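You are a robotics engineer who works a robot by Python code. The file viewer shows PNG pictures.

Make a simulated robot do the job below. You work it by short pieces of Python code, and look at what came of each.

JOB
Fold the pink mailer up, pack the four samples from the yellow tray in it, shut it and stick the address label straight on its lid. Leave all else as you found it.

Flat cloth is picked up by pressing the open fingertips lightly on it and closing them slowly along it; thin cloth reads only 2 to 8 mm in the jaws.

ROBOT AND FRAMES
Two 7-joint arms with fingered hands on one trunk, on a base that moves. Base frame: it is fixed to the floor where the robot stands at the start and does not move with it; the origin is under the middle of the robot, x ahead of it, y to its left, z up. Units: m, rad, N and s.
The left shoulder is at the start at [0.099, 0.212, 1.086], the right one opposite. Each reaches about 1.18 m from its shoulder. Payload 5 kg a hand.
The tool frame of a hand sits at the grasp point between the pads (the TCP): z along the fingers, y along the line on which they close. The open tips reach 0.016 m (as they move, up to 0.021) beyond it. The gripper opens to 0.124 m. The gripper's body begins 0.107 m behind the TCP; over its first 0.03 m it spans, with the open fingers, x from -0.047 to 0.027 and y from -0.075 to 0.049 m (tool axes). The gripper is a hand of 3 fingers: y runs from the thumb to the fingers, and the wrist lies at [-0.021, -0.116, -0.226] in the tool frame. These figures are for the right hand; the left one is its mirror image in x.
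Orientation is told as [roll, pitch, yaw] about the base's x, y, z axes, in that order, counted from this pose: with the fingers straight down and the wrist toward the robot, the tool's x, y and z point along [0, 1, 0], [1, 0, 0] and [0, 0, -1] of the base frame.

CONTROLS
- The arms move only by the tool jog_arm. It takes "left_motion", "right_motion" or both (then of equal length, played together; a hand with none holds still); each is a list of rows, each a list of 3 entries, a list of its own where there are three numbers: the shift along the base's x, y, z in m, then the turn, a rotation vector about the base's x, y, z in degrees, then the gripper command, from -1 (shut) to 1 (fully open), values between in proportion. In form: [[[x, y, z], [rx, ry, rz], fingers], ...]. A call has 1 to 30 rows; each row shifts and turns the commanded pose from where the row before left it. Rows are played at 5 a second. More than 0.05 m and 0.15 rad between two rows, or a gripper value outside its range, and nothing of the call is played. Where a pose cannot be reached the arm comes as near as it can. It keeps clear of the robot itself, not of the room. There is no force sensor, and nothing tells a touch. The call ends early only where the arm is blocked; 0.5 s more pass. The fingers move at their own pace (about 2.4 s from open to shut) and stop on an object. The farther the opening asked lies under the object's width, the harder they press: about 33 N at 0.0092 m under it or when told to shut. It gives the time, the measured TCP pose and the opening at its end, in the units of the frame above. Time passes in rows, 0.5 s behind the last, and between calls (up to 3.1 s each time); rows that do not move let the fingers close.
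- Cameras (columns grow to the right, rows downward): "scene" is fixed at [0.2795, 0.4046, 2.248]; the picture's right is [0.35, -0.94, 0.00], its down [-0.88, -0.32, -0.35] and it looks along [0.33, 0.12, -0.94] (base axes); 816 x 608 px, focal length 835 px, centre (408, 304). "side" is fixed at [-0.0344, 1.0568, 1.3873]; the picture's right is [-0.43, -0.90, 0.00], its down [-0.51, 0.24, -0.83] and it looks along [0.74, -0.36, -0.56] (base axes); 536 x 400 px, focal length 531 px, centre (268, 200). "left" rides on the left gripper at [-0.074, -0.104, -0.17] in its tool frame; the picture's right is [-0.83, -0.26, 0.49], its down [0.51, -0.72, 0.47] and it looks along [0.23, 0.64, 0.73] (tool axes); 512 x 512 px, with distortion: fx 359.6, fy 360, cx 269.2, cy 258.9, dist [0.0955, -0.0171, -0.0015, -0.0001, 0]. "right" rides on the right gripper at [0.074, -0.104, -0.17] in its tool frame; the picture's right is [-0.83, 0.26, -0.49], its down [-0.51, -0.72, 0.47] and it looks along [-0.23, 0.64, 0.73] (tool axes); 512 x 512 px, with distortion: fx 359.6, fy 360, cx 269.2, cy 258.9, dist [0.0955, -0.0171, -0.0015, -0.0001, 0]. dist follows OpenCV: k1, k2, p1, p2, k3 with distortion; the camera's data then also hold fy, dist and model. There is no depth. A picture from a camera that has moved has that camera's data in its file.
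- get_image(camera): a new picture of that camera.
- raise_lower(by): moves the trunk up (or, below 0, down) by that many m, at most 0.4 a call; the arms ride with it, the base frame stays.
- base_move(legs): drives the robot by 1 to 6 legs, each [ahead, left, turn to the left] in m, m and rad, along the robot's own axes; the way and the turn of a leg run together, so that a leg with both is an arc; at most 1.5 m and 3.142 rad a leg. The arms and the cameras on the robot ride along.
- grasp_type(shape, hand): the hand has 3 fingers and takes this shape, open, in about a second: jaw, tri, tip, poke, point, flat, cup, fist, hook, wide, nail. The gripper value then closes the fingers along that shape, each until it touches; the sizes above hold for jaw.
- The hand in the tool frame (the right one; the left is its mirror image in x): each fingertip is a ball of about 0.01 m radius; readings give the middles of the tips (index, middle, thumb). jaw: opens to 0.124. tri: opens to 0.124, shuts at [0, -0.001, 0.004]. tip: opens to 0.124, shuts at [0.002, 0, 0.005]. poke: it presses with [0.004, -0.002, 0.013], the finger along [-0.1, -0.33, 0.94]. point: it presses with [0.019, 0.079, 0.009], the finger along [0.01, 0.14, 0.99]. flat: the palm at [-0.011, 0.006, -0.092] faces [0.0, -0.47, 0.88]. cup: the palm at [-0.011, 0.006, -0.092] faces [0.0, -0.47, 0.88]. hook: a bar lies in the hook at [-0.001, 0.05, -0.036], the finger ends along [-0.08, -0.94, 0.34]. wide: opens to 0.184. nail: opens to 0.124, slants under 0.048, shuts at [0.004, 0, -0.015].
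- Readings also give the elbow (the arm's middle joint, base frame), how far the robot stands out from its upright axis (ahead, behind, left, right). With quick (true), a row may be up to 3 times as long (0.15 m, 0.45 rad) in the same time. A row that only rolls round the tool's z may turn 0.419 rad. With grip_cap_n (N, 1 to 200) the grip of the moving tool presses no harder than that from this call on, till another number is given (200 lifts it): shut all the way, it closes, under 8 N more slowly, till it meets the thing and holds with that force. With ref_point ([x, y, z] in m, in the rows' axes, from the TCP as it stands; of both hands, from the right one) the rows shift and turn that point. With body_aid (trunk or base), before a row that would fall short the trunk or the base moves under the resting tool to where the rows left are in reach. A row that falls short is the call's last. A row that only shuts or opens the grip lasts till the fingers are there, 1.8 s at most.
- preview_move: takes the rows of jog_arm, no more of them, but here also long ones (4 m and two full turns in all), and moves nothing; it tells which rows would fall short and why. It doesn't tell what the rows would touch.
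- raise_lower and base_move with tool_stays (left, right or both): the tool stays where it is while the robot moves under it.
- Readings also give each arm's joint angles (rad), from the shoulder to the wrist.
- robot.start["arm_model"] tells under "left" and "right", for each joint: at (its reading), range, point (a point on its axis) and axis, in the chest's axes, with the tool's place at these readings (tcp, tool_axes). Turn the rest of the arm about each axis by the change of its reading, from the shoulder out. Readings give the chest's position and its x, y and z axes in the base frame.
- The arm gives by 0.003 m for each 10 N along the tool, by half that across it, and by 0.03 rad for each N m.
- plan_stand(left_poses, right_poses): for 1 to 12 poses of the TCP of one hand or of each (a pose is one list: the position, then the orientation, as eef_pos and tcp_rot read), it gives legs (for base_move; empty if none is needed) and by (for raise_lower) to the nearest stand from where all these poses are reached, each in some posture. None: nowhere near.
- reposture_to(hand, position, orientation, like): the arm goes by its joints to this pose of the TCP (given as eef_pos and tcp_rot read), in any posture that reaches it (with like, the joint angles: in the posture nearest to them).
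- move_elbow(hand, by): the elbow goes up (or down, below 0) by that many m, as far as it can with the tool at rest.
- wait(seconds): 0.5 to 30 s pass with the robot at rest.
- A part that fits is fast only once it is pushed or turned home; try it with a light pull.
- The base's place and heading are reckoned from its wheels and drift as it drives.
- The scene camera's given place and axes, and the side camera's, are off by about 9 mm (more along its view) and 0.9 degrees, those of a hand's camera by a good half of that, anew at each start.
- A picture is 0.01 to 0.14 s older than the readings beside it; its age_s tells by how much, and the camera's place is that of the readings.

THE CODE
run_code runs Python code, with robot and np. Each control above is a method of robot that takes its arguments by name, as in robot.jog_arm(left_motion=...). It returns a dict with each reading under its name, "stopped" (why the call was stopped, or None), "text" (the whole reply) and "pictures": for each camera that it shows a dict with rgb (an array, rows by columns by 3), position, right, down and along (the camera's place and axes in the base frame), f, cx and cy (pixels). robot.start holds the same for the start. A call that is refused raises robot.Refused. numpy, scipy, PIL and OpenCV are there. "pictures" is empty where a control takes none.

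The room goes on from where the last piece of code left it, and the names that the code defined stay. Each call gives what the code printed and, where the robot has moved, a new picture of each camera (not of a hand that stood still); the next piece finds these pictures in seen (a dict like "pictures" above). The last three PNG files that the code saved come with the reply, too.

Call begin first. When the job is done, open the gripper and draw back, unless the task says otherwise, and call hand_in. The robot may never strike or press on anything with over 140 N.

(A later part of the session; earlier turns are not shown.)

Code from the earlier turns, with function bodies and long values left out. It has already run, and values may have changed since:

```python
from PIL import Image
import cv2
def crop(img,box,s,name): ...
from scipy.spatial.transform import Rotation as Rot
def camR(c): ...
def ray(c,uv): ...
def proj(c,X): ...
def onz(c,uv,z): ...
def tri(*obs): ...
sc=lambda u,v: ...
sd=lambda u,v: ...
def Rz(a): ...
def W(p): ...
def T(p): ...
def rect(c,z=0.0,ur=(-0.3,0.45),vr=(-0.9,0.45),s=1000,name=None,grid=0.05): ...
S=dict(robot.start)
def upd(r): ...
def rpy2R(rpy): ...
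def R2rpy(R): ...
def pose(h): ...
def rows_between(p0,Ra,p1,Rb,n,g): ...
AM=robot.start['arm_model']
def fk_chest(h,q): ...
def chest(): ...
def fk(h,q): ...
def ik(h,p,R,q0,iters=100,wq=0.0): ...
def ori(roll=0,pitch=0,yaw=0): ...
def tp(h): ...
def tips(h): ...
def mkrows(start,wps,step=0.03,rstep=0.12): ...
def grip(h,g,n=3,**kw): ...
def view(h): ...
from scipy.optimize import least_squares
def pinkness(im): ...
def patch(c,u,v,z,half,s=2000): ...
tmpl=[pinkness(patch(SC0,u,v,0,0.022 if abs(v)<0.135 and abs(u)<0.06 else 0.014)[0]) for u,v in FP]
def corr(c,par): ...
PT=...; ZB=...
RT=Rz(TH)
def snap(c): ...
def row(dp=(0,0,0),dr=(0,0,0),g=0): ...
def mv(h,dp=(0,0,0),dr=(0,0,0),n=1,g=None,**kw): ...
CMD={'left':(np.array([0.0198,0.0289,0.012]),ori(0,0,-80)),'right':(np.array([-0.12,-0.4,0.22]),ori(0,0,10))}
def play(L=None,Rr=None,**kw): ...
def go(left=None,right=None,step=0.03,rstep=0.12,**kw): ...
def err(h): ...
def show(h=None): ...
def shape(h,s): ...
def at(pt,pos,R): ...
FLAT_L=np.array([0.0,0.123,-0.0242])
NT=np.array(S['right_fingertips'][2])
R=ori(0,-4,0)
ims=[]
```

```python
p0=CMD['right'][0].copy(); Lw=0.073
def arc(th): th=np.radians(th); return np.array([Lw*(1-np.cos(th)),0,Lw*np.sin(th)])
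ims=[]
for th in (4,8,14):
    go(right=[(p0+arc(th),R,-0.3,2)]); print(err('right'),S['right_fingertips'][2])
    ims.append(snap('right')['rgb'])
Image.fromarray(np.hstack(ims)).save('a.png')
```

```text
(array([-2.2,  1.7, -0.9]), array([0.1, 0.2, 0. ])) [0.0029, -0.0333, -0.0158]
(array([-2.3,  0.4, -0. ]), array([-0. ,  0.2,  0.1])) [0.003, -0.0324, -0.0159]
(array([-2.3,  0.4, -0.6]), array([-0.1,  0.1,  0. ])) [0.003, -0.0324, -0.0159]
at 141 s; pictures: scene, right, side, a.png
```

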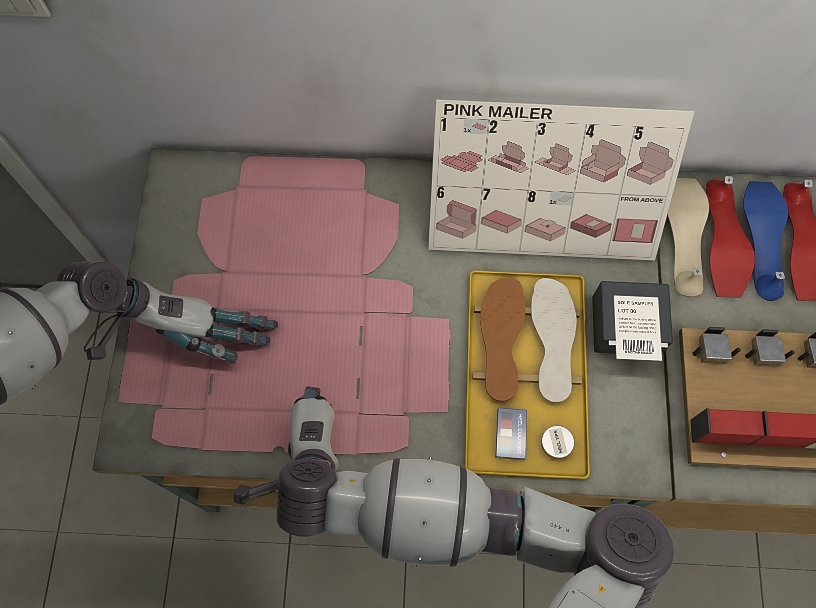

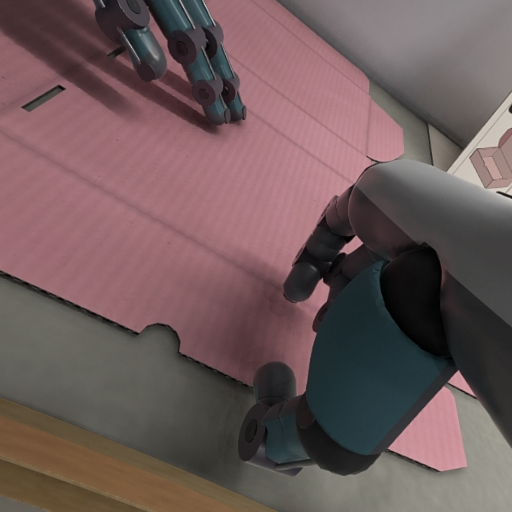

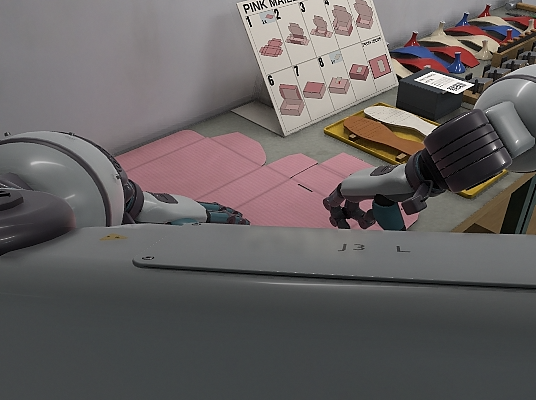

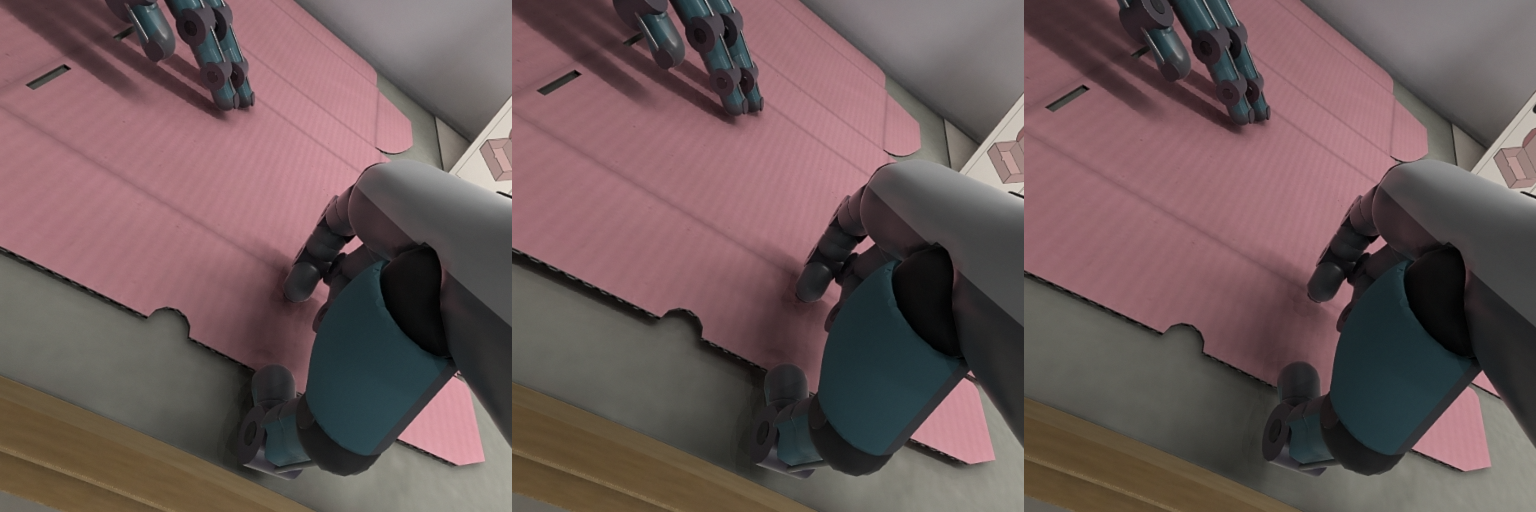

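```python
def H(R=np.eye(3),t=(0,0,0)):
    M=np.eye(4); M[:3,:3]=R; M[:3,3]=t; return M
def Ry_(d): return Rot.from_euler('y',d,degrees=True).as_matrix()
def Rz_(d): return Rot.from_euler('z',d,degrees=True).as_matrix()
def Rx_(d): return Rot.from_euler('x',d,degrees=True).as_matrix()
# each panel: local x outward from its hinge, y along the hinge, z = inner face normal
def rectp(L,w0,w1=None):
    w1=w0 if w1 is None else w1
    return [(0,-w0),(L,-w1),(L,w1),(0,w0)]
def ear(s): return [(0,s*0.003),(0.083,s*0.003),(0.0865,s*0.007),(0.0865,s*0.055),(0.063,s*0.067),(0,s*0.071)]
def dust(s): return [(0,s*0.002),(0.012,s*0.005),(0.028,s*0.016),(0.046,s*0.04),(0.064,s*0.078),(0.064,s*0.151),(0,s*0.172)]
PAN={'F':('base',(-0.0912,0),180,rectp(0.073,0.1325)),'B':('base',(0.0912,0),0,rectp(0.073,0.1325)),
 'FL':('F',(0,-0.1325),-90,ear(1)),'FR':('F',(0,0.1325),90,ear(-1)),'BL':('B',(0,0.1325),90,ear(-1)),'BR':('B',(0,-0.1325),-90,ear(1)),
 'lid':('B',(0.073,0),0,rectp(0.179,0.124)),'tuck':('lid',(0.179,0),0,[(0,-0.119),(0.05,-0.119),(0.063,-0.114),(0.068,-0.1),(0.068,0.1),(0.063,0.114),(0.05,0.119),(0,0.119)]),
 'DL':('lid',(0,0.124),90,dust(-1)),'DR':('lid',(0,-0.124),-90,dust(1)),
 'L':('base',(0,0.135),90,rectp(0.074,0.093)),'Ls':('L',(0.074,0),0,rectp(0.006,0.089)),'Li':('Ls',(0.006,0),0,rectp(0.071,0.089,0.086)),
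 'R':('base',(0,-0.135),-90,rectp(0.074,0.093)),'Rs':('R',(0.074,0),0,rectp(0.006,0.089)),'Ri':('Rs',(0.006,0),0,rectp(0.071,0.089,0.086))}
BX=dict(u=0.001,v=0.0,yaw=0.0,**{k:0.0 for k in PAN})
def frames(b=None):
    b=b or BX; F={'base':H(Rz_(b['yaw']),(b['u'],b['v'],0.001+b.get('z',0)))}
    for k,(par,o,a,_) in PAN.items(): F[k]=F[par]@H(Rz_(a),(o[0],o[1],0))@H(Ry_(-b[k]))
    return F
def pp(k,x,y,z=0,b=None): return (frames(b)[k]@np.array([x,y,z,1]))[:3]
SLOTS=[[(su*0.0305,sv*0.1265),(su*0.067,sv*0.1265),(su*0.067,sv*0.131),(su*0.0305,sv*0.131)] for su in(1,-1) for sv in (1,-1)]
def polys(b=None):
    F=frames(b); out={}
    tr=lambda M,P:(np.c_[np.array(P),np.zeros(len(P)),np.ones(len(P))]@M.T)[:,:3]
    out['base']=tr(F['base'],[(-0.0912,-0.135),(0.0912,-0.135),(0.0912,0.135),(-0.0912,0.135)])
    for i,s in enumerate(SLOTS): out['slot%d'%i]=tr(F['base'],s)
    for k in PAN: out[k]=tr(F[k],PAN[k][3])
    return out
def overlay(c,name=None,box=None,s=2,b=None,only=None,pts=None):
    im=c['rgb']; box=box or (0,0,im.shape[1],im.shape[0])
    im=np.array(Image.fromarray(im).crop(box).resize((int((box[2]-box[0])*s),int((box[3]-box[1])*s)),Image.LANCZOS))
    for k,Pn in polys(b).items():
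        if only is not None and k not in only: continue
        Q=np.vstack([np.linspace(Pn[i],Pn[(i+1)%len(Pn)],8) for i in range(len(Pn))]); X=W(Q)
        dep=(X-c['position'])@c['along']; uv=(proj(c,X)+0.5-box[:2])*s-0.5
        ok=(dep>0.02)&(dep/np.linalg.norm(X-c['position'],axis=1)>0.6)
        for i in range(len(Q)-1):
            if ok[i] and ok[i+1]: cv2.line(im,tuple(np.round(uv[i]*8).astype(int).tolist()),tuple(np.round(uv[i+1]*8).astype(int).tolist()),(0,255,0),1,cv2.LINE_AA,3)
    if pts is not None:
        for q in (proj(c,W(np.atleast_2d(pts)))+0.5-box[:2])*s: cv2.circle(im,(int(q[0]),int(q[1])),4,(255,255,0),1)
    if name: Image.fromarray(im).save(name)
    return im
FP0=T(np.array([0.5918,0.7427,0.85])+np.c_[PT,np.full(len(PT),ZB)]@Rz(np.radians(17.3)).T)[:,:2]-[0.001,0]
FPAN=['base']*4+['Li','Ri']*2+['L','R']*2+['BL','BR','FL','FR','B','B','DL','DR','lid','lid','tuck','tuck','F']
def locate(c,use=None,srch=0.015):
    A=[];Bq=[]
    for j,p in enumerate(FP0):
        if use is not None and FPAN[j] not in use: continue
        q=pp('base',p[0],p[1]); hf=(tmpl[j].shape[0]-1)/4000
        if not patch(c,q[0],q[1],0.002,hf,200)[1]: continue
        im,ok=patch(c,q[0],q[1],0.002,hf+srch)
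        m=cv2.matchTemplate(pinkness(im),tmpl[j],cv2.TM_CCOEFF_NORMED); _,mx,_,(x,y)=cv2.minMaxLoc(m); n=(m.shape[0]-1)/2
        if mx>0.8 and min(x,y)>0 and max(x,y)<2*n: A.append(p);Bq.append([q[0]-(y-n)/2000,q[1]-(x-n)/2000])
    A=np.array(A);Bq=np.array(Bq)
    if len(A)<2: print('too few',len(A)); return
    f=lambda x:((A@Rz_(x[2])[:2,:2].T+x[:2]-Bq)*1000).ravel()
    o=least_squares(f,[BX['u'],BX['v'],BX['yaw']],loss='cauchy',x_scale=[0.001,0.001,0.3]); BX.update(u=o.x[0],v=o.x[1],yaw=o.x[2])
    print('box',o.x,len(A),np.median(np.abs(o.fun)).round(2))
c=snap('scene'); locate(c); overlay(c,'a.png',(90,130,480,500),3);
```

```text
box [0.0057 0.0004 1.0237] 22 0.21
at 141 s; pictures: a.png
```

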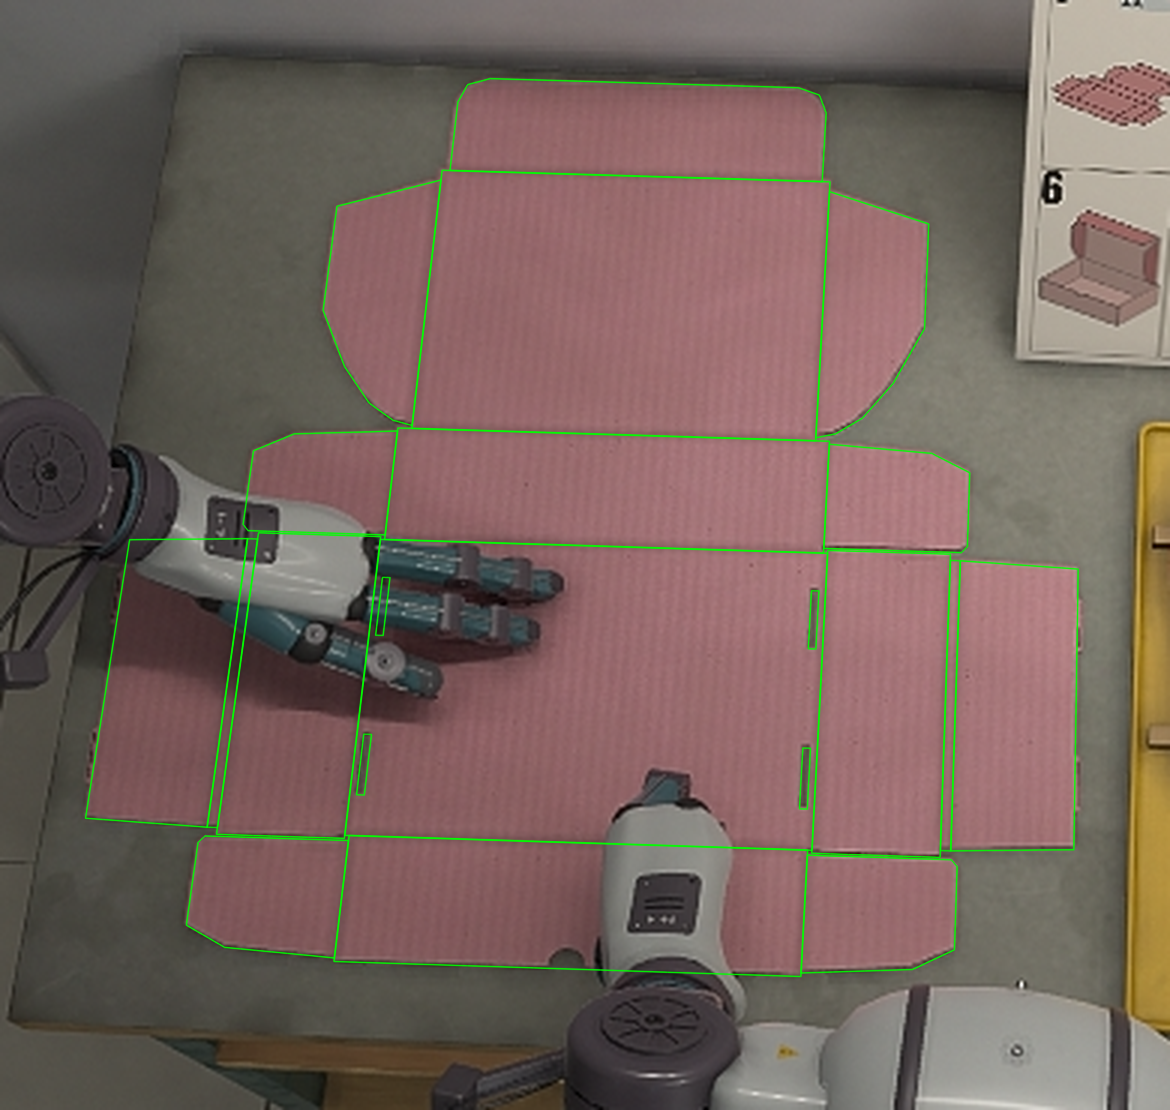

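```python
c=snap('right'); overlay(c,'a.png',(0,150,512,512),3);
```

```text
at 141 s; pictures: a.png
```

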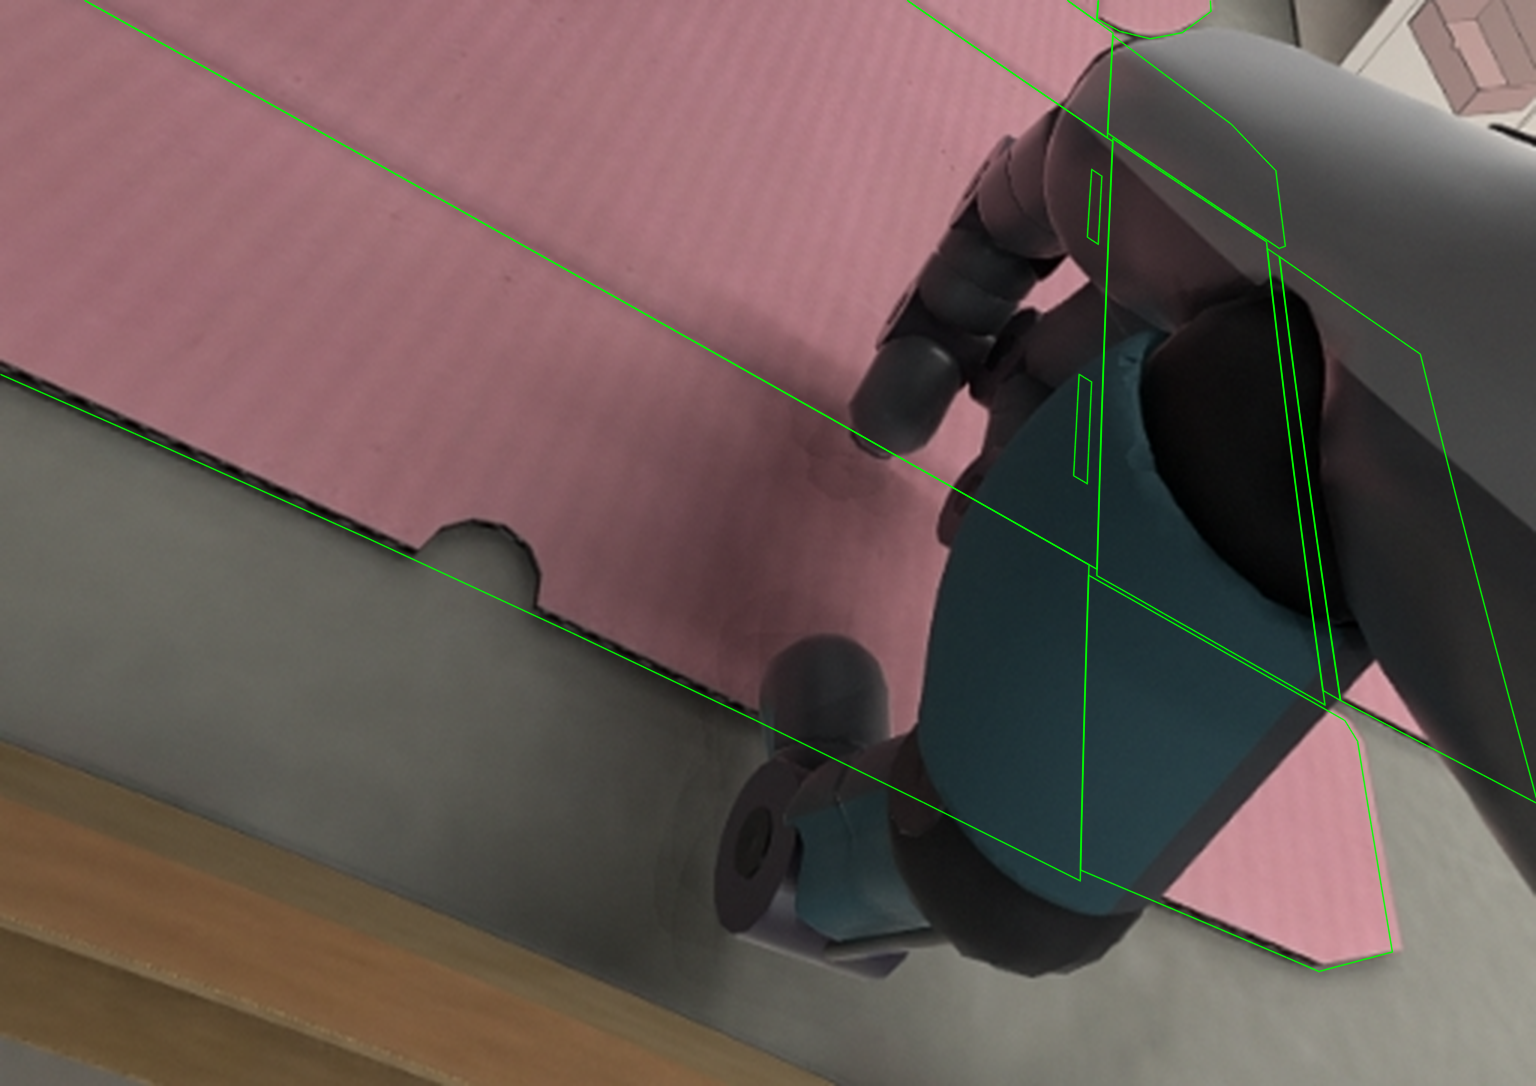

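```python
mv('right',(-0.025,0,0.03),n=2); mv('left',(0,0,0.03),n=2)
RL=ori(0,0,-85)
go(left=[(at(FLAT_L,[0.02,-0.045,0.032],RL),RL,1),(at(FLAT_L,[0.02,-0.045,-0.004],RL),RL,1,6)]); show('left'); print(S['left_fingertips'])
grip('right',-0.12,2); print(S['right_fingertips'],S['right_width'])
NT=np.array(S['right_fingertips'][2]); NI=np.array(S['right_fingertips'][0])
pit=-np.degrees((0.006+NI[2]-NT[2])/(NI[1]-NT[1])); print(pit)
R=ori(0,pit,0)
e=pp('F',0.073,0.045); print(e)
go(right=[(at(NT,[e[0]-0.018,e[1],0.04],R),R,-0.12),(at(NT,[e[0]-0.018,e[1],0.019],R),R,-0.12,4)]); show('right')
for i in range(8):
    mv('right',(0,0,-0.0012)); print((CMD['right'][0]+R@NT)[2].round(4),err('right'),S['right_fingertips'][2],tips('right')[:,2])
    if err('right')[0][2]>2.2: break
```

```text
left [ 0.0096  0.0764 -0.0235] rpy [ -0.2  -1.9 -84.9] err [ 0.3 -1.2  4.7] [-2.   0.   0.1] w 0.0001 flat q [-1.1   2.47  1.14  1.49  2.27 -0.69 -1.12] elb [-0.29  0.46  0.39]
[[-0.0158, 0.1191, -0.0312], [0.0149, 0.1346, -0.0279], [-0.0503, 0.0689, -0.0572]]
[[0.0021, 0.037, -0.0105], [-0.0129, -0.0036, -0.0574], [0.0009, -0.0376, -0.0116]] 0.054
-5.453083572960917
[-0.1577 -0.0476  0.001 ]
right [-0.1383 -0.0477  0.0111] rpy [ 0.1 -5.5 -0.1] err [-1.1  0.8  0.1] [ 0.1 -0.  -0.1] w 0.0542 nail q [ 1.56  0.69 -1.52  2.24  0.37 -1.58  1.54] elb [-0.32 -0.51  0.23]
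0.0178 (array([-0.8,  1.2,  1.4]), array([ 0.1, -0. , -0.1])) [0.002, -0.0375, -0.0106] [0.0252 0.068  0.0182]
0.0166 (array([-1.9,  1.4, -0.2]), array([ 0.1, -0. , -0.1])) [0.002, -0.0375, -0.0106] [0.0224 0.0652 0.0154]
0.0154 (array([-1. ,  2.3,  0.7]), array([ 0.1, -0. , -0.1])) [0.002, -0.0375, -0.0106] [0.0221 0.0649 0.0151]
0.0142 (array([-1.2,  0.9, -0.6]), array([ 0.1, -0. , -0.1])) [0.002, -0.0375, -0.0106] [0.0196 0.0624 0.0126]
0.013 (array([-2.4,  1.5,  0.6]), array([ 0.1, -0. , -0.1])) [0.002, -0.0375, -0.0106] [0.0196 0.0624 0.0126]
0.0118 (array([-0.7,  1.4, -0.2]), array([ 0.1, -0. , -0.1])) [0.002, -0.0375, -0.0106] [0.0176 0.0604 0.0106]
0.0106 (array([-1.,  2.,  1.]), array([ 0.1, -0. , -0.1])) [0.002, -0.0375, -0.0106] [0.0176 0.0604 0.0106]
0.0094 (array([-0.9,  2. ,  1.9]), array([ 0.1, -0. , -0.1])) [0.002, -0.0375, -0.0106] [0.0173 0.0601 0.0103]
at 153 s; pictures: scene, right, left, side
```

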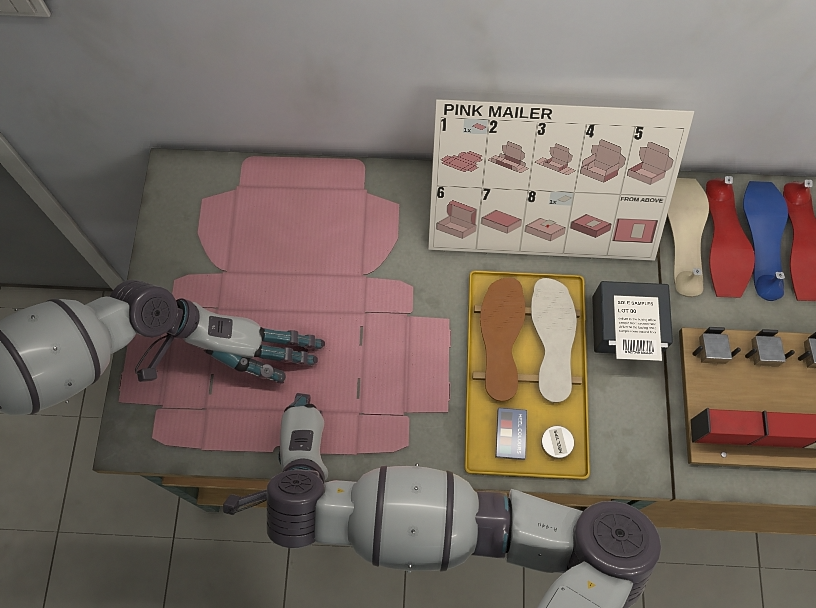

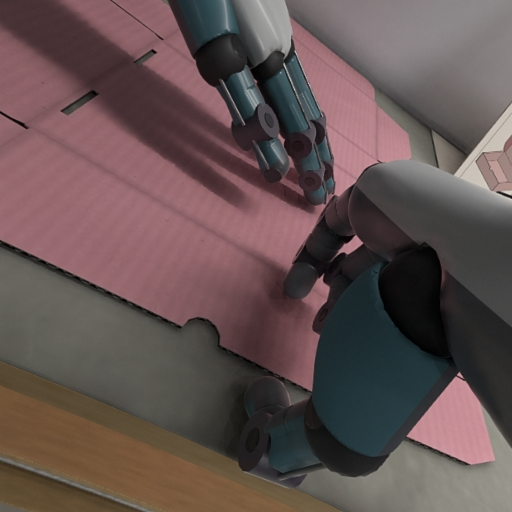

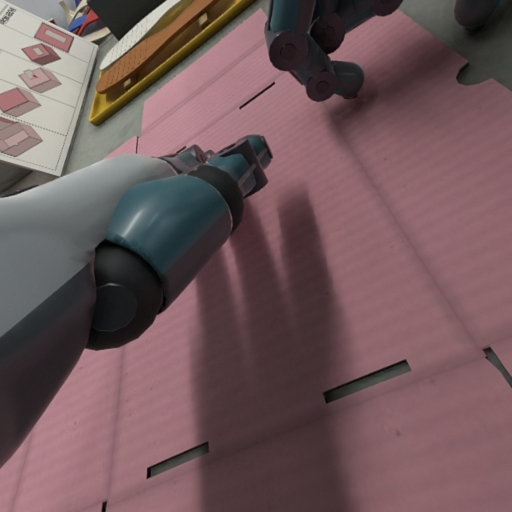

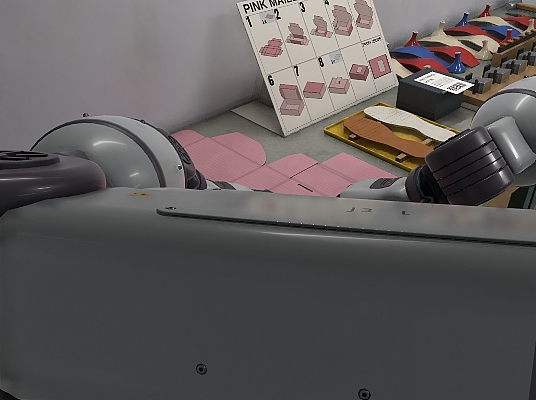

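```python
CMD['right']=(CMD['right'][0]+[-0.0013,0.0012,0],CMD['right'][1])
NT=np.array(S['right_fingertips'][2])
mv('right',(0,0,-0.0005))
ims=[];ims2=[]
def rec():
    print((CMD['right'][0]+R@NT).round(4),err('right'),S['right_fingertips'][2])
    ims.append(snap('left')['rgb'][0:150,362:512]); ims2.append(snap('right')['rgb'][300:450,170:320])
tu=(CMD['right'][0]+R@NT)[0]
mv('right',(e[0]-0.009-tu,0,0),n=2); rec()
mv('right',(0.003,0,0)); rec()
mv('right',(0.003,0,0)); rec()
p0=CMD['right'][0].copy()
for th in (6,12):
    go(right=[(p0+arc(th)+[0.00012*th,0,0],R,-0.12,2)]); rec()
Image.fromarray(np.vstack([np.hstack(ims),np.hstack(ims2)])).resize((1800,720),Image.LANCZOS).save('a.png')
locate(snap('scene'),use=['base','L','R','Li','Ri','lid','DL','DR','tuck','B','BL','BR'])
```

```text
[-0.1667 -0.0453  0.0079] (array([-1.9, -0.1,  3.2]), array([ 0.2,  0.2, -0.1])) [0.0006, -0.0387, -0.0111]
[-0.1637 -0.0453  0.0079] (array([-1.7,  0.9,  3.1]), array([ 0.2,  0.1, -0.1])) [0.0019, -0.0391, -0.0104]
[-0.1607 -0.0453  0.0079] (array([-2.7,  0.5,  2.2]), array([ 0.3,  0.2, -0.1])) [0.0019, -0.0391, -0.0104]
[-0.1596 -0.0453  0.0155] (array([-0.2, -0.6, -0.6]), array([ 0.1,  0. , -0. ])) [0.0037, -0.0391, -0.01]
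[-0.1577 -0.0453  0.0231] (array([ 0. , -0.1, -0.1]), array([ 0.2, -0.1, -0. ])) [0.0019, -0.0363, -0.0117]
box [0.0081 0.0009 1.0579] 19 0.27
at 157 s; pictures: scene, right, side, a.png
```

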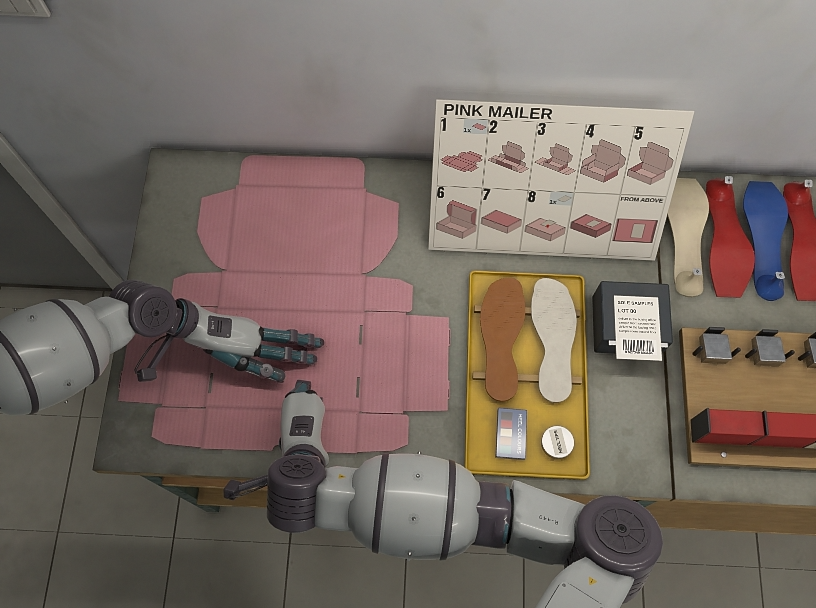

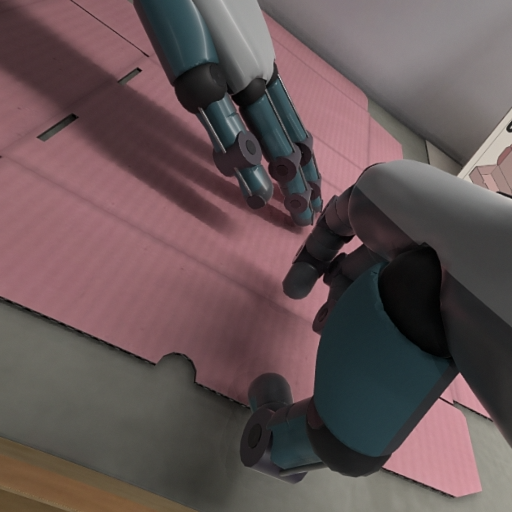

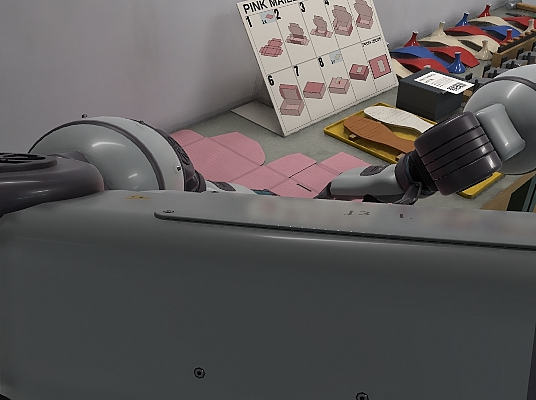

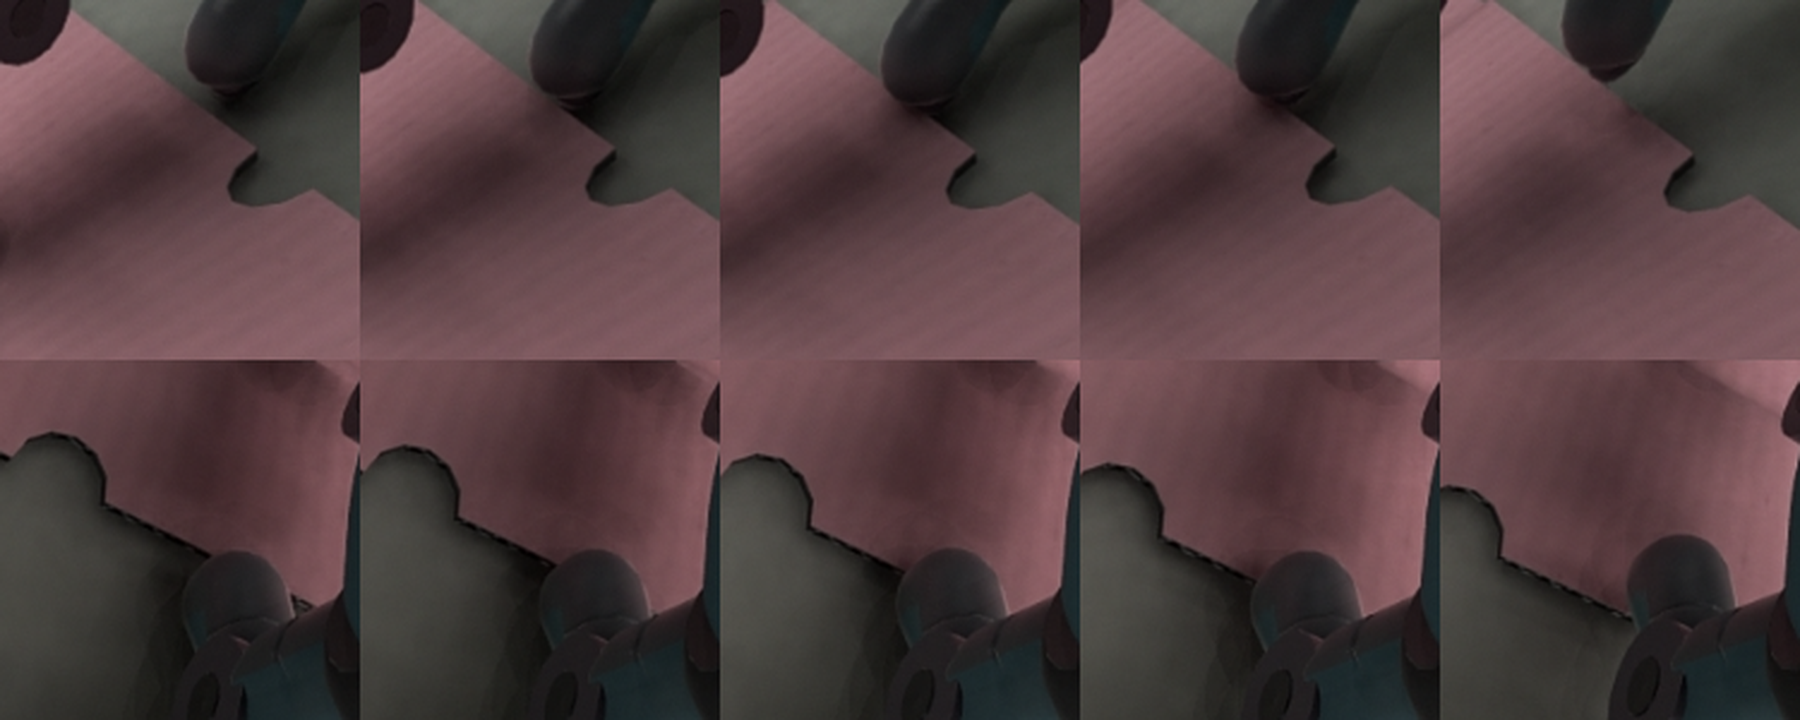

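```python
mv('right',(-0.018,0,0.005),n=2)
grip('right',-0.3,2); print(S['right_fingertips'],S['right_width'])
NT=np.array([0.003,-0.0326,-0.0163]); R=ori(0,-4,0)
NN=NT+R.T@np.array([0.006,0,-0.011])   # nail edge in tool frame
e=pp('F',0.073,0.045); print(e)
go(right=[(at(NT,[e[0]-0.018,e[1],0.02],R),R,-0.3),(at(NT,[e[0]-0.018,e[1],0.009],R),R,-0.3,3)]); show('right')
ims=[];ims2=[]
def rec():
    print((CMD['right'][0]+CMD['right'][1]@NN).round(4),err('right'),S['right_fingertips'][2])
    ims.append(snap('left')['rgb'][0:150,362:512]); ims2.append(snap('right')['rgb'][300:450,170:320])
go(right=[(at(NT,[e[0]-0.004,e[1],0.009],R),R,-0.3,5)]); rec()
n0=CMD['right'][0]+R@NN
for th,pt in ((3,-12),(6,-20),(10,-25),(16,-25)):
    Rk=ori(0,pt,0)
    go(right=[(at(NN,n0+arc(th)+[0.00005*th,0,0],Rk),Rk,-0.3,4)]); rec()
Image.fromarray(np.vstack([np.hstack(ims),np.hstack(ims2)])).resize((1800,720),Image.LANCZOS).save('a.png')
locate(snap('scene'),use=['base','L','R','Li','Ri','lid','DL','DR','tuck','B','BL','BR'])
```

```text
[[0.0031, 0.0304, -0.0142], [-0.0132, -0.0041, -0.0554], [0.0022, -0.0333, -0.0156]] 0.0428
[-0.1552 -0.0471  0.001 ]
right [-0.1387 -0.0508 -0.0042] rpy [ 0.1 -4.  -0. ] err [ 0.9 -0.7  0.8] [ 0.1  0.  -0. ] w 0.0428 nail q [ 1.56  0.69 -1.52  2.22  0.39 -1.55  1.53] elb [-0.32 -0.51  0.22]
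[-0.1532 -0.0471 -0.002 ] (array([-2.3,  0.6,  1.7]), array([ 0.1,  0.3, -0. ])) [0.0027, -0.0338, -0.0157]
[-0.153  -0.0471  0.0018] (array([-1.8,  0.7,  0.4]), array([ 0.2, -0.1,  0.4])) [0.0034, -0.0327, -0.0155]
[-0.1525 -0.0471  0.0056] (array([-1.3, -0.5, -0.2]), array([0.1, 0. , 0.1])) [0.0035, -0.0309, -0.0166]
[-0.1516 -0.0471  0.0107] (array([ 0.5, -1.2,  0. ]), array([ 0.1, -0. ,  0.3])) [0.0019, -0.0328, -0.0171]
[-0.1496 -0.0471  0.0181] (array([0.1, 0.2, 1.2]), array([ 0.1, -0. ,  0.3])) [0.0019, -0.0328, -0.0171]
box [0.0118 0.0011 1.0399] 19 0.3
at 167 s; pictures: scene, right, side, a.png
```

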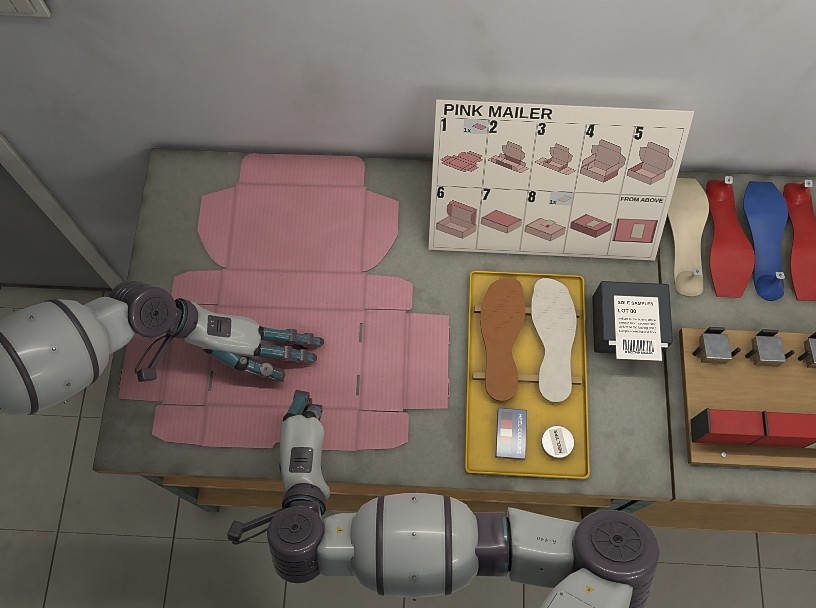

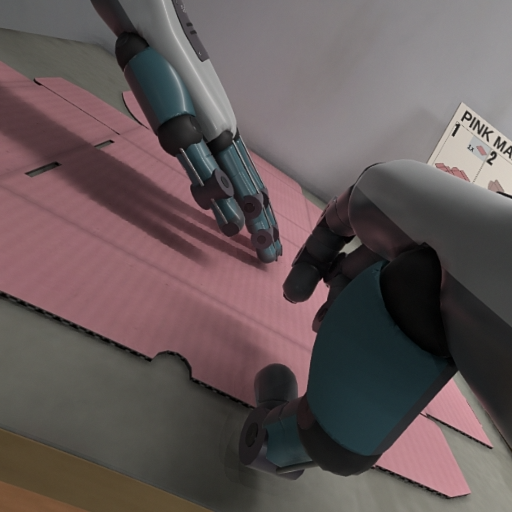

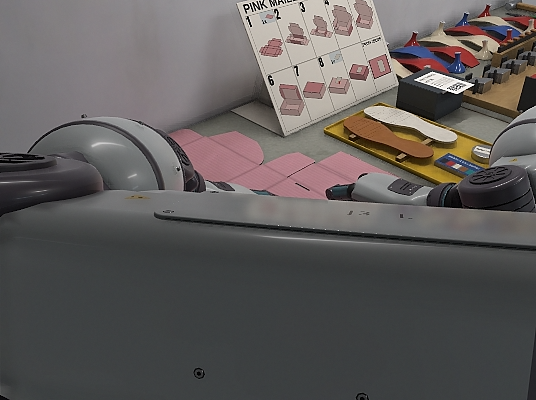

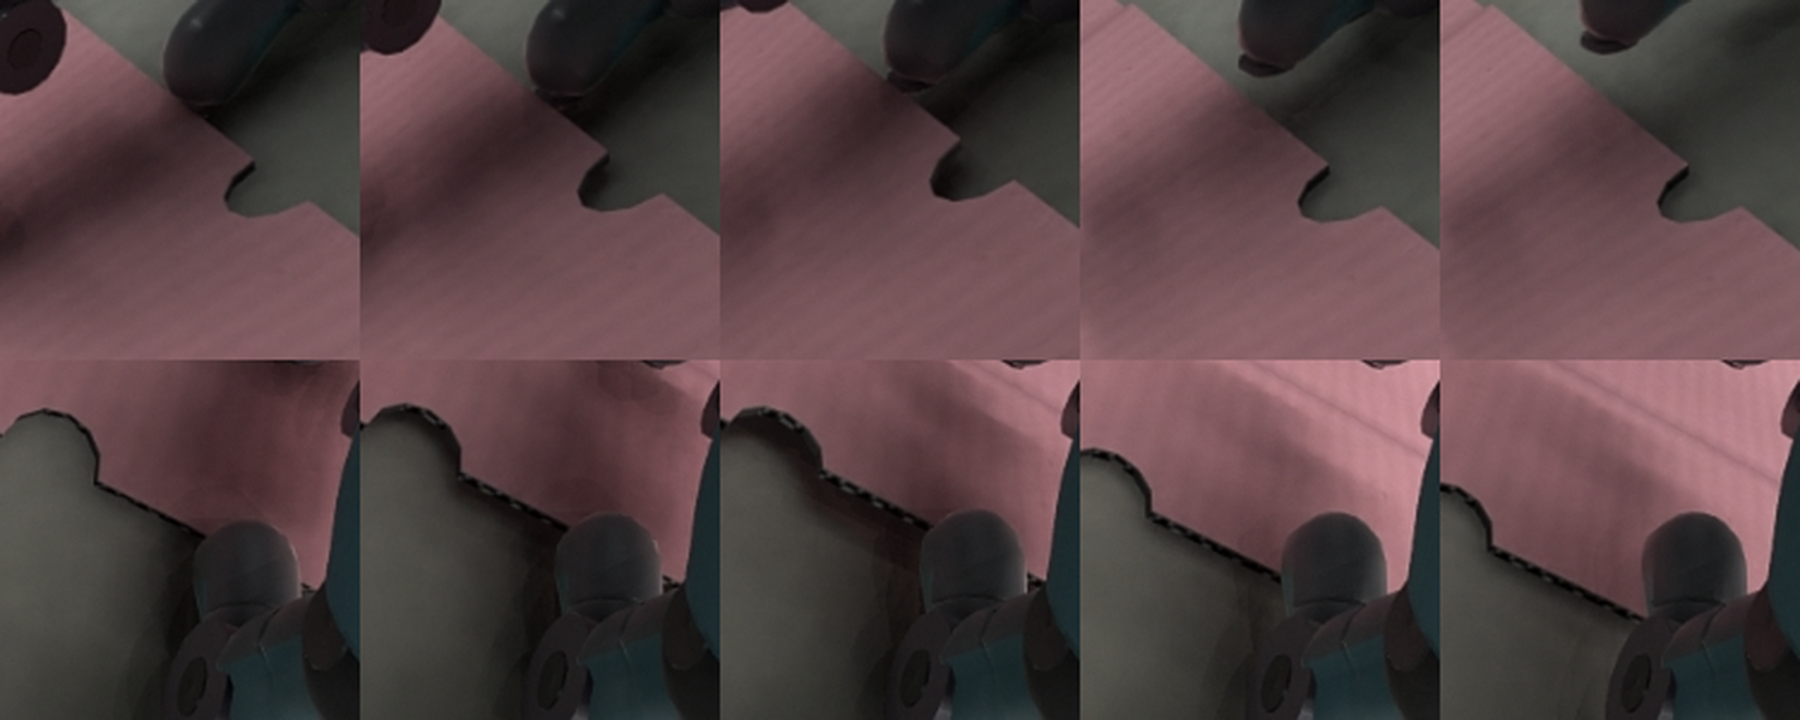

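```python
R=ori(0,6,0)
go(right=[(CMD['right'][0]+[-0.02,0,0.05],CMD['right'][1],-0.3),([0.0,-0.25,0.1],R,-0.3)])
mv('left',(0,0,0.06),n=3)
go(left=[([0.0,0.25,0.1],R,1)])
shape('left','nail'); grip('left',-0.3,2); print(S['left_fingertips'])
NIl=np.array(S['left_fingertips'][0]); NIr=np.array(S['right_fingertips'][0])
eL=pp('base',0.0875,0.25); eR=pp('base',0.0875,-0.25); print(eL,eR)
go(left=[(at(NIl,[eL[0]+0.02,eL[1],0.04],R),R,-0.3,4),(at(NIl,[eL[0]+0.02,eL[1],0.016],R),R,-0.3,4)],right=[(at(NIr,[eR[0]+0.02,eR[1],0.04],R),R,-0.3,4),(at(NIr,[eR[0]+0.02,eR[1],0.016],R),R,-0.3,4)]); show()
for i in range(5):
    play([row((0,0,-0.0014),g=-0.3)],[row((0,0,-0.0014),g=-0.3)]); print(round(0.016-0.0014*(i+1),4),err('left')[0],tips('left')[0],err('right')[0],tips('right')[0])
```

```text
[[-0.0027, 0.032, -0.014], [0.0132, -0.0056, -0.058], [-0.0021, -0.0317, -0.017]]
[0.0948 0.2526 0.001 ] [ 0.1039 -0.2473  0.001 ]
left [0.0823 0.2551 0.0044] rpy [-0.2  5.8 -0.2] err [ 0.8 -0.3 -1. ] [-0.2 -0.2 -0.2] w 0.0424 nail q [-0.78  2.43  0.72  1.61  1.2  -0.59  1.16] elb [-0.31  0.48  0.5 ]
right [ 0.0919 -0.2508  0.0043] rpy [0.2 6.1 0.1] err [ 0.2 -0.9  0.4] [0.2 0.1 0.1] w 0.0433 nail q [ 1.7   0.82 -1.41  1.61  0.91 -1.11  0.91] elb [-0.33 -0.56  0.29]
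0.0146 [ 1.8  0.5 -1.8] [0.1167 0.2519 0.0126] [0.7 0.9 1.7] [ 0.1246 -0.2463  0.0163]
0.0132 [-0.8 -0.8 -0.6] [0.1141 0.2506 0.0124] [ 1.6 -0.6  1.3] [ 0.1255 -0.2479  0.0145]
0.0118 [-0.4 -0.6  0.3] [0.1145 0.2508 0.0119] [ 0.2 -0.3  1.8] [ 0.124  -0.2475  0.0136]
0.0104 [ 2.3  0.6 -1.1] [0.1172 0.252  0.0091] [ 2.  -0.9  2.4] [ 0.1258 -0.2482  0.0128]
0.009 [-0.1 -1.6  0.6] [0.1135 0.2492 0.0104] [ 1.5 -0.9  1.4] [ 0.1253 -0.2481  0.0104]
at 184 s; pictures: scene, right, left, side
```

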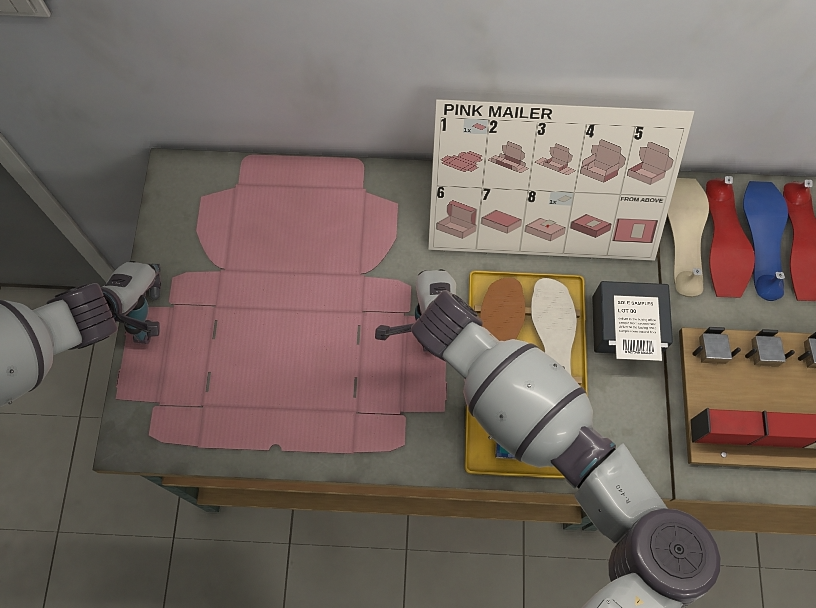

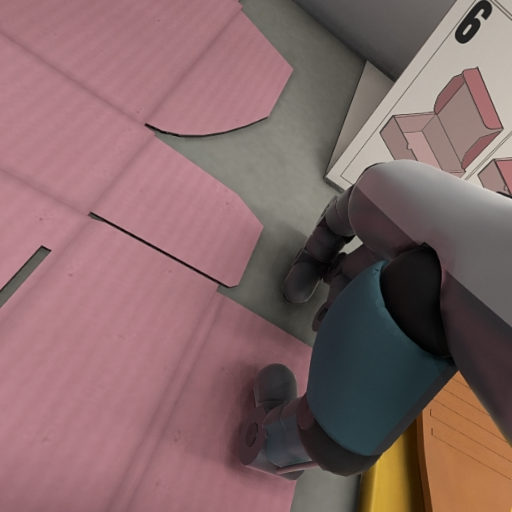

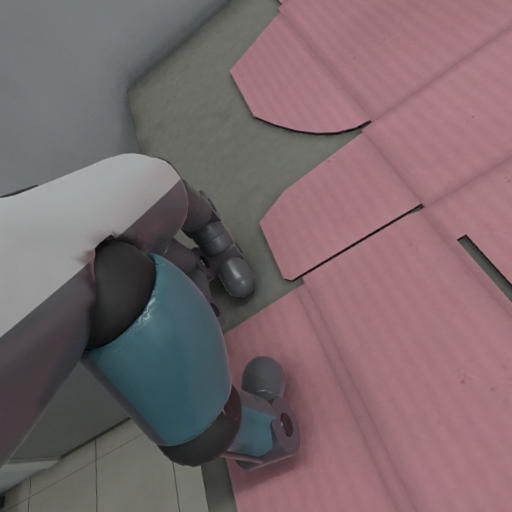

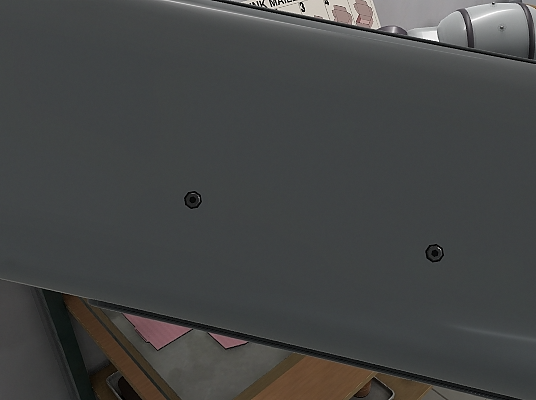

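```python
locate(snap('scene'))
play([row((0,0,-0.0008),g=-0.3)],[row((0,0,-0.0018),g=-0.3)]); print(err('left')[0],err('right')[0])
play([row((-0.005,0,0),g=-0.3)]*8,[row((-0.005-0.009/8,0,0),g=-0.3)]*8); print(err('left')[0],err('right')[0])
BX['u']-=0.03; BX['yaw']=0; locate(snap('scene'),srch=0.03)
```

```text
box [0.0084 0.0051 0.5801] 23 0.22
[-0.2 -1.4  1.1] [-0.3  0.1  2.5]
[-0.3 -0.4  0.8] [0.9 0.9 2.9]
box [-0.0184  0.0051  0.2553] 24 0.25
at 187 s; pictures: scene, right, left, side
```

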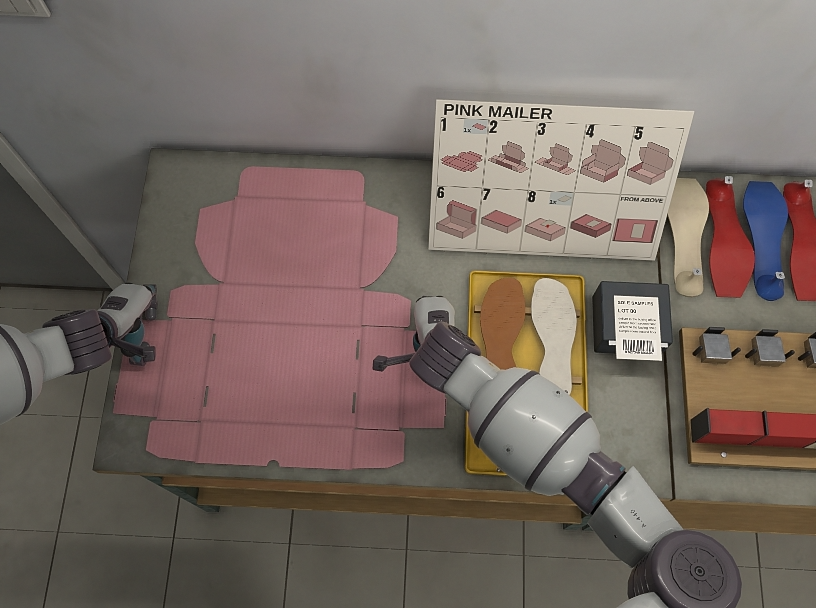

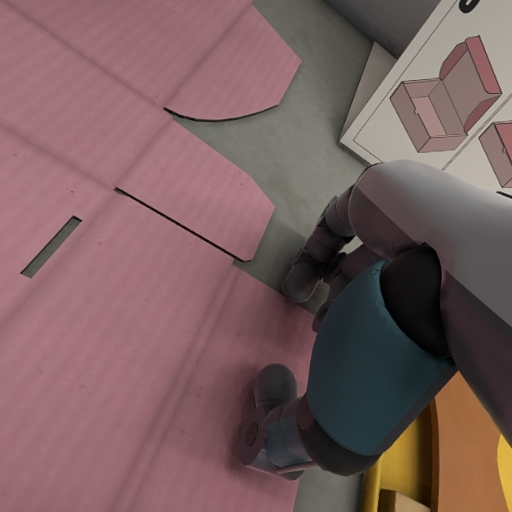

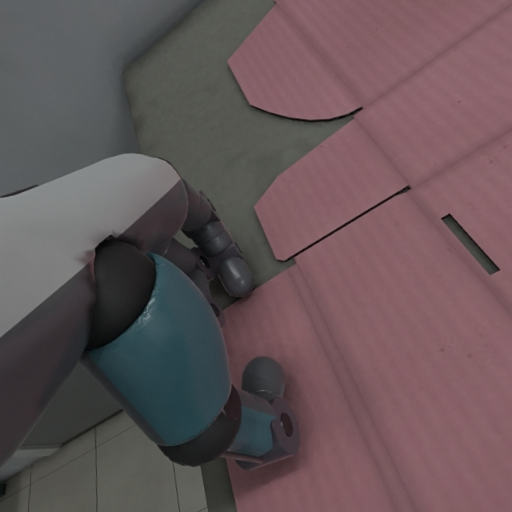

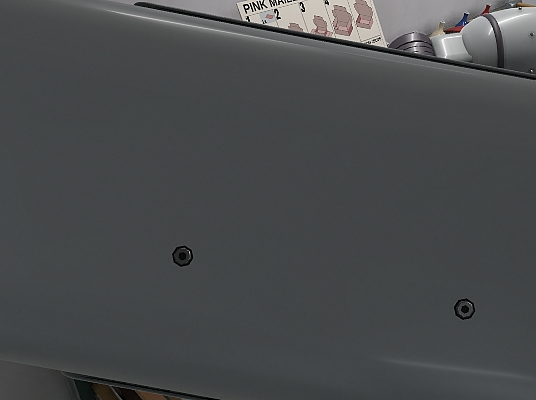

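```python
play([row((-0.0055,0.0012,0),g=-0.3)]*12,[row((-0.0055,0.0012,0),g=-0.3)]*12); print(err('left')[0],err('right')[0])
play([row((0.004,0,0),g=-0.3)]+[row((0,0,0.03),g=-0.3)]*3,[row((0.004,0,0),g=-0.3)]+[row((0,0,0.03),g=-0.3)]*3)
BX['u']-=0.066; BX['v']+=0.014; locate(snap('scene'),srch=0.03)
def ikt(h,p,R,q0=None):
    q,e=ik(h,W(p),RT@R,S[h+'_joint angles'] if q0 is None else q0); lim=np.array(AM[h]['range'])
    return q,e,np.minimum(q-lim[:,0],lim[:,1]-q).min()
def prev(h,wps,step=0.05):
    rows=[];p,R=CMD[h]
    for w in wps:
        rows+=rows_between(W(p),RT@R,W(w[0]),RT@w[1],1,w[2]); p,R=np.array(w[0]),w[1]
    t=robot.preview_move(**{h+'_motion':rows})['text']; print('|'.join(l for l in t.split('\n') if 'fingertips' not in l))
for o in ((0,-35,0),(0,-35,20),(0,-25,0)):
    R=ori(*o); p=at(NT,[-0.27,-0.03,-0.016],R); print(o,ikt('right',p,R)); prev('right',[(p+[0,0,0.1],R,-0.3),(p,R,-0.3)])
```

```text
[0.8 0.8 0.9] [-1.1 -0.6  2. ]
box [-0.0845  0.0142  0.0662] 22 0.38
(0, -35, 0) (array([ 1.3134,  0.6251, -1.7857,  2.3757, -0.5633, -1.8202,  1.6336]), np.float64(4.105572148473579e-07), np.float64(0.13760750811727318))
right hand would fall short: row 1 (row 1: joint 4 at its end (1 is at the shoulder); short by 0.062 m and 0.157 rad; another posture of the arm reaches the last pose; with body_aid the robot looks for a place from which the rows are in reach)
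(0, -35, 20) (array([ 1.2326,  0.8085, -1.6698,  2.4081, -0.5783, -1.3132,  1.5092]), np.float64(1.6070299265741007e-07), np.float64(0.10518263389371274))
right hand would fall short: row 1, 2 (row 1: joint 4 at its end (1 is at the shoulder); short by 0.076 m and 0.192 rad; another posture of the arm reaches the last pose; with body_aid the robot looks for a place from which the rows are in reach)
(0, -25, 0) (array([ 1.3736,  0.631 , -1.7395,  2.396 , -0.2981, -1.803 ,  1.6536]), np.float64(1.0344633621594689e-06), np.float64(0.11723354183660728))
right hand would fall short: row 1 (row 1: joint 4 at its end (1 is at the shoulder); short by 0.043 m and 0.087 rad; another posture of the arm reaches the last pose; with body_aid the robot looks for a place from which the rows are in reach)
at 191 s; pictures: scene, right, left, side
```

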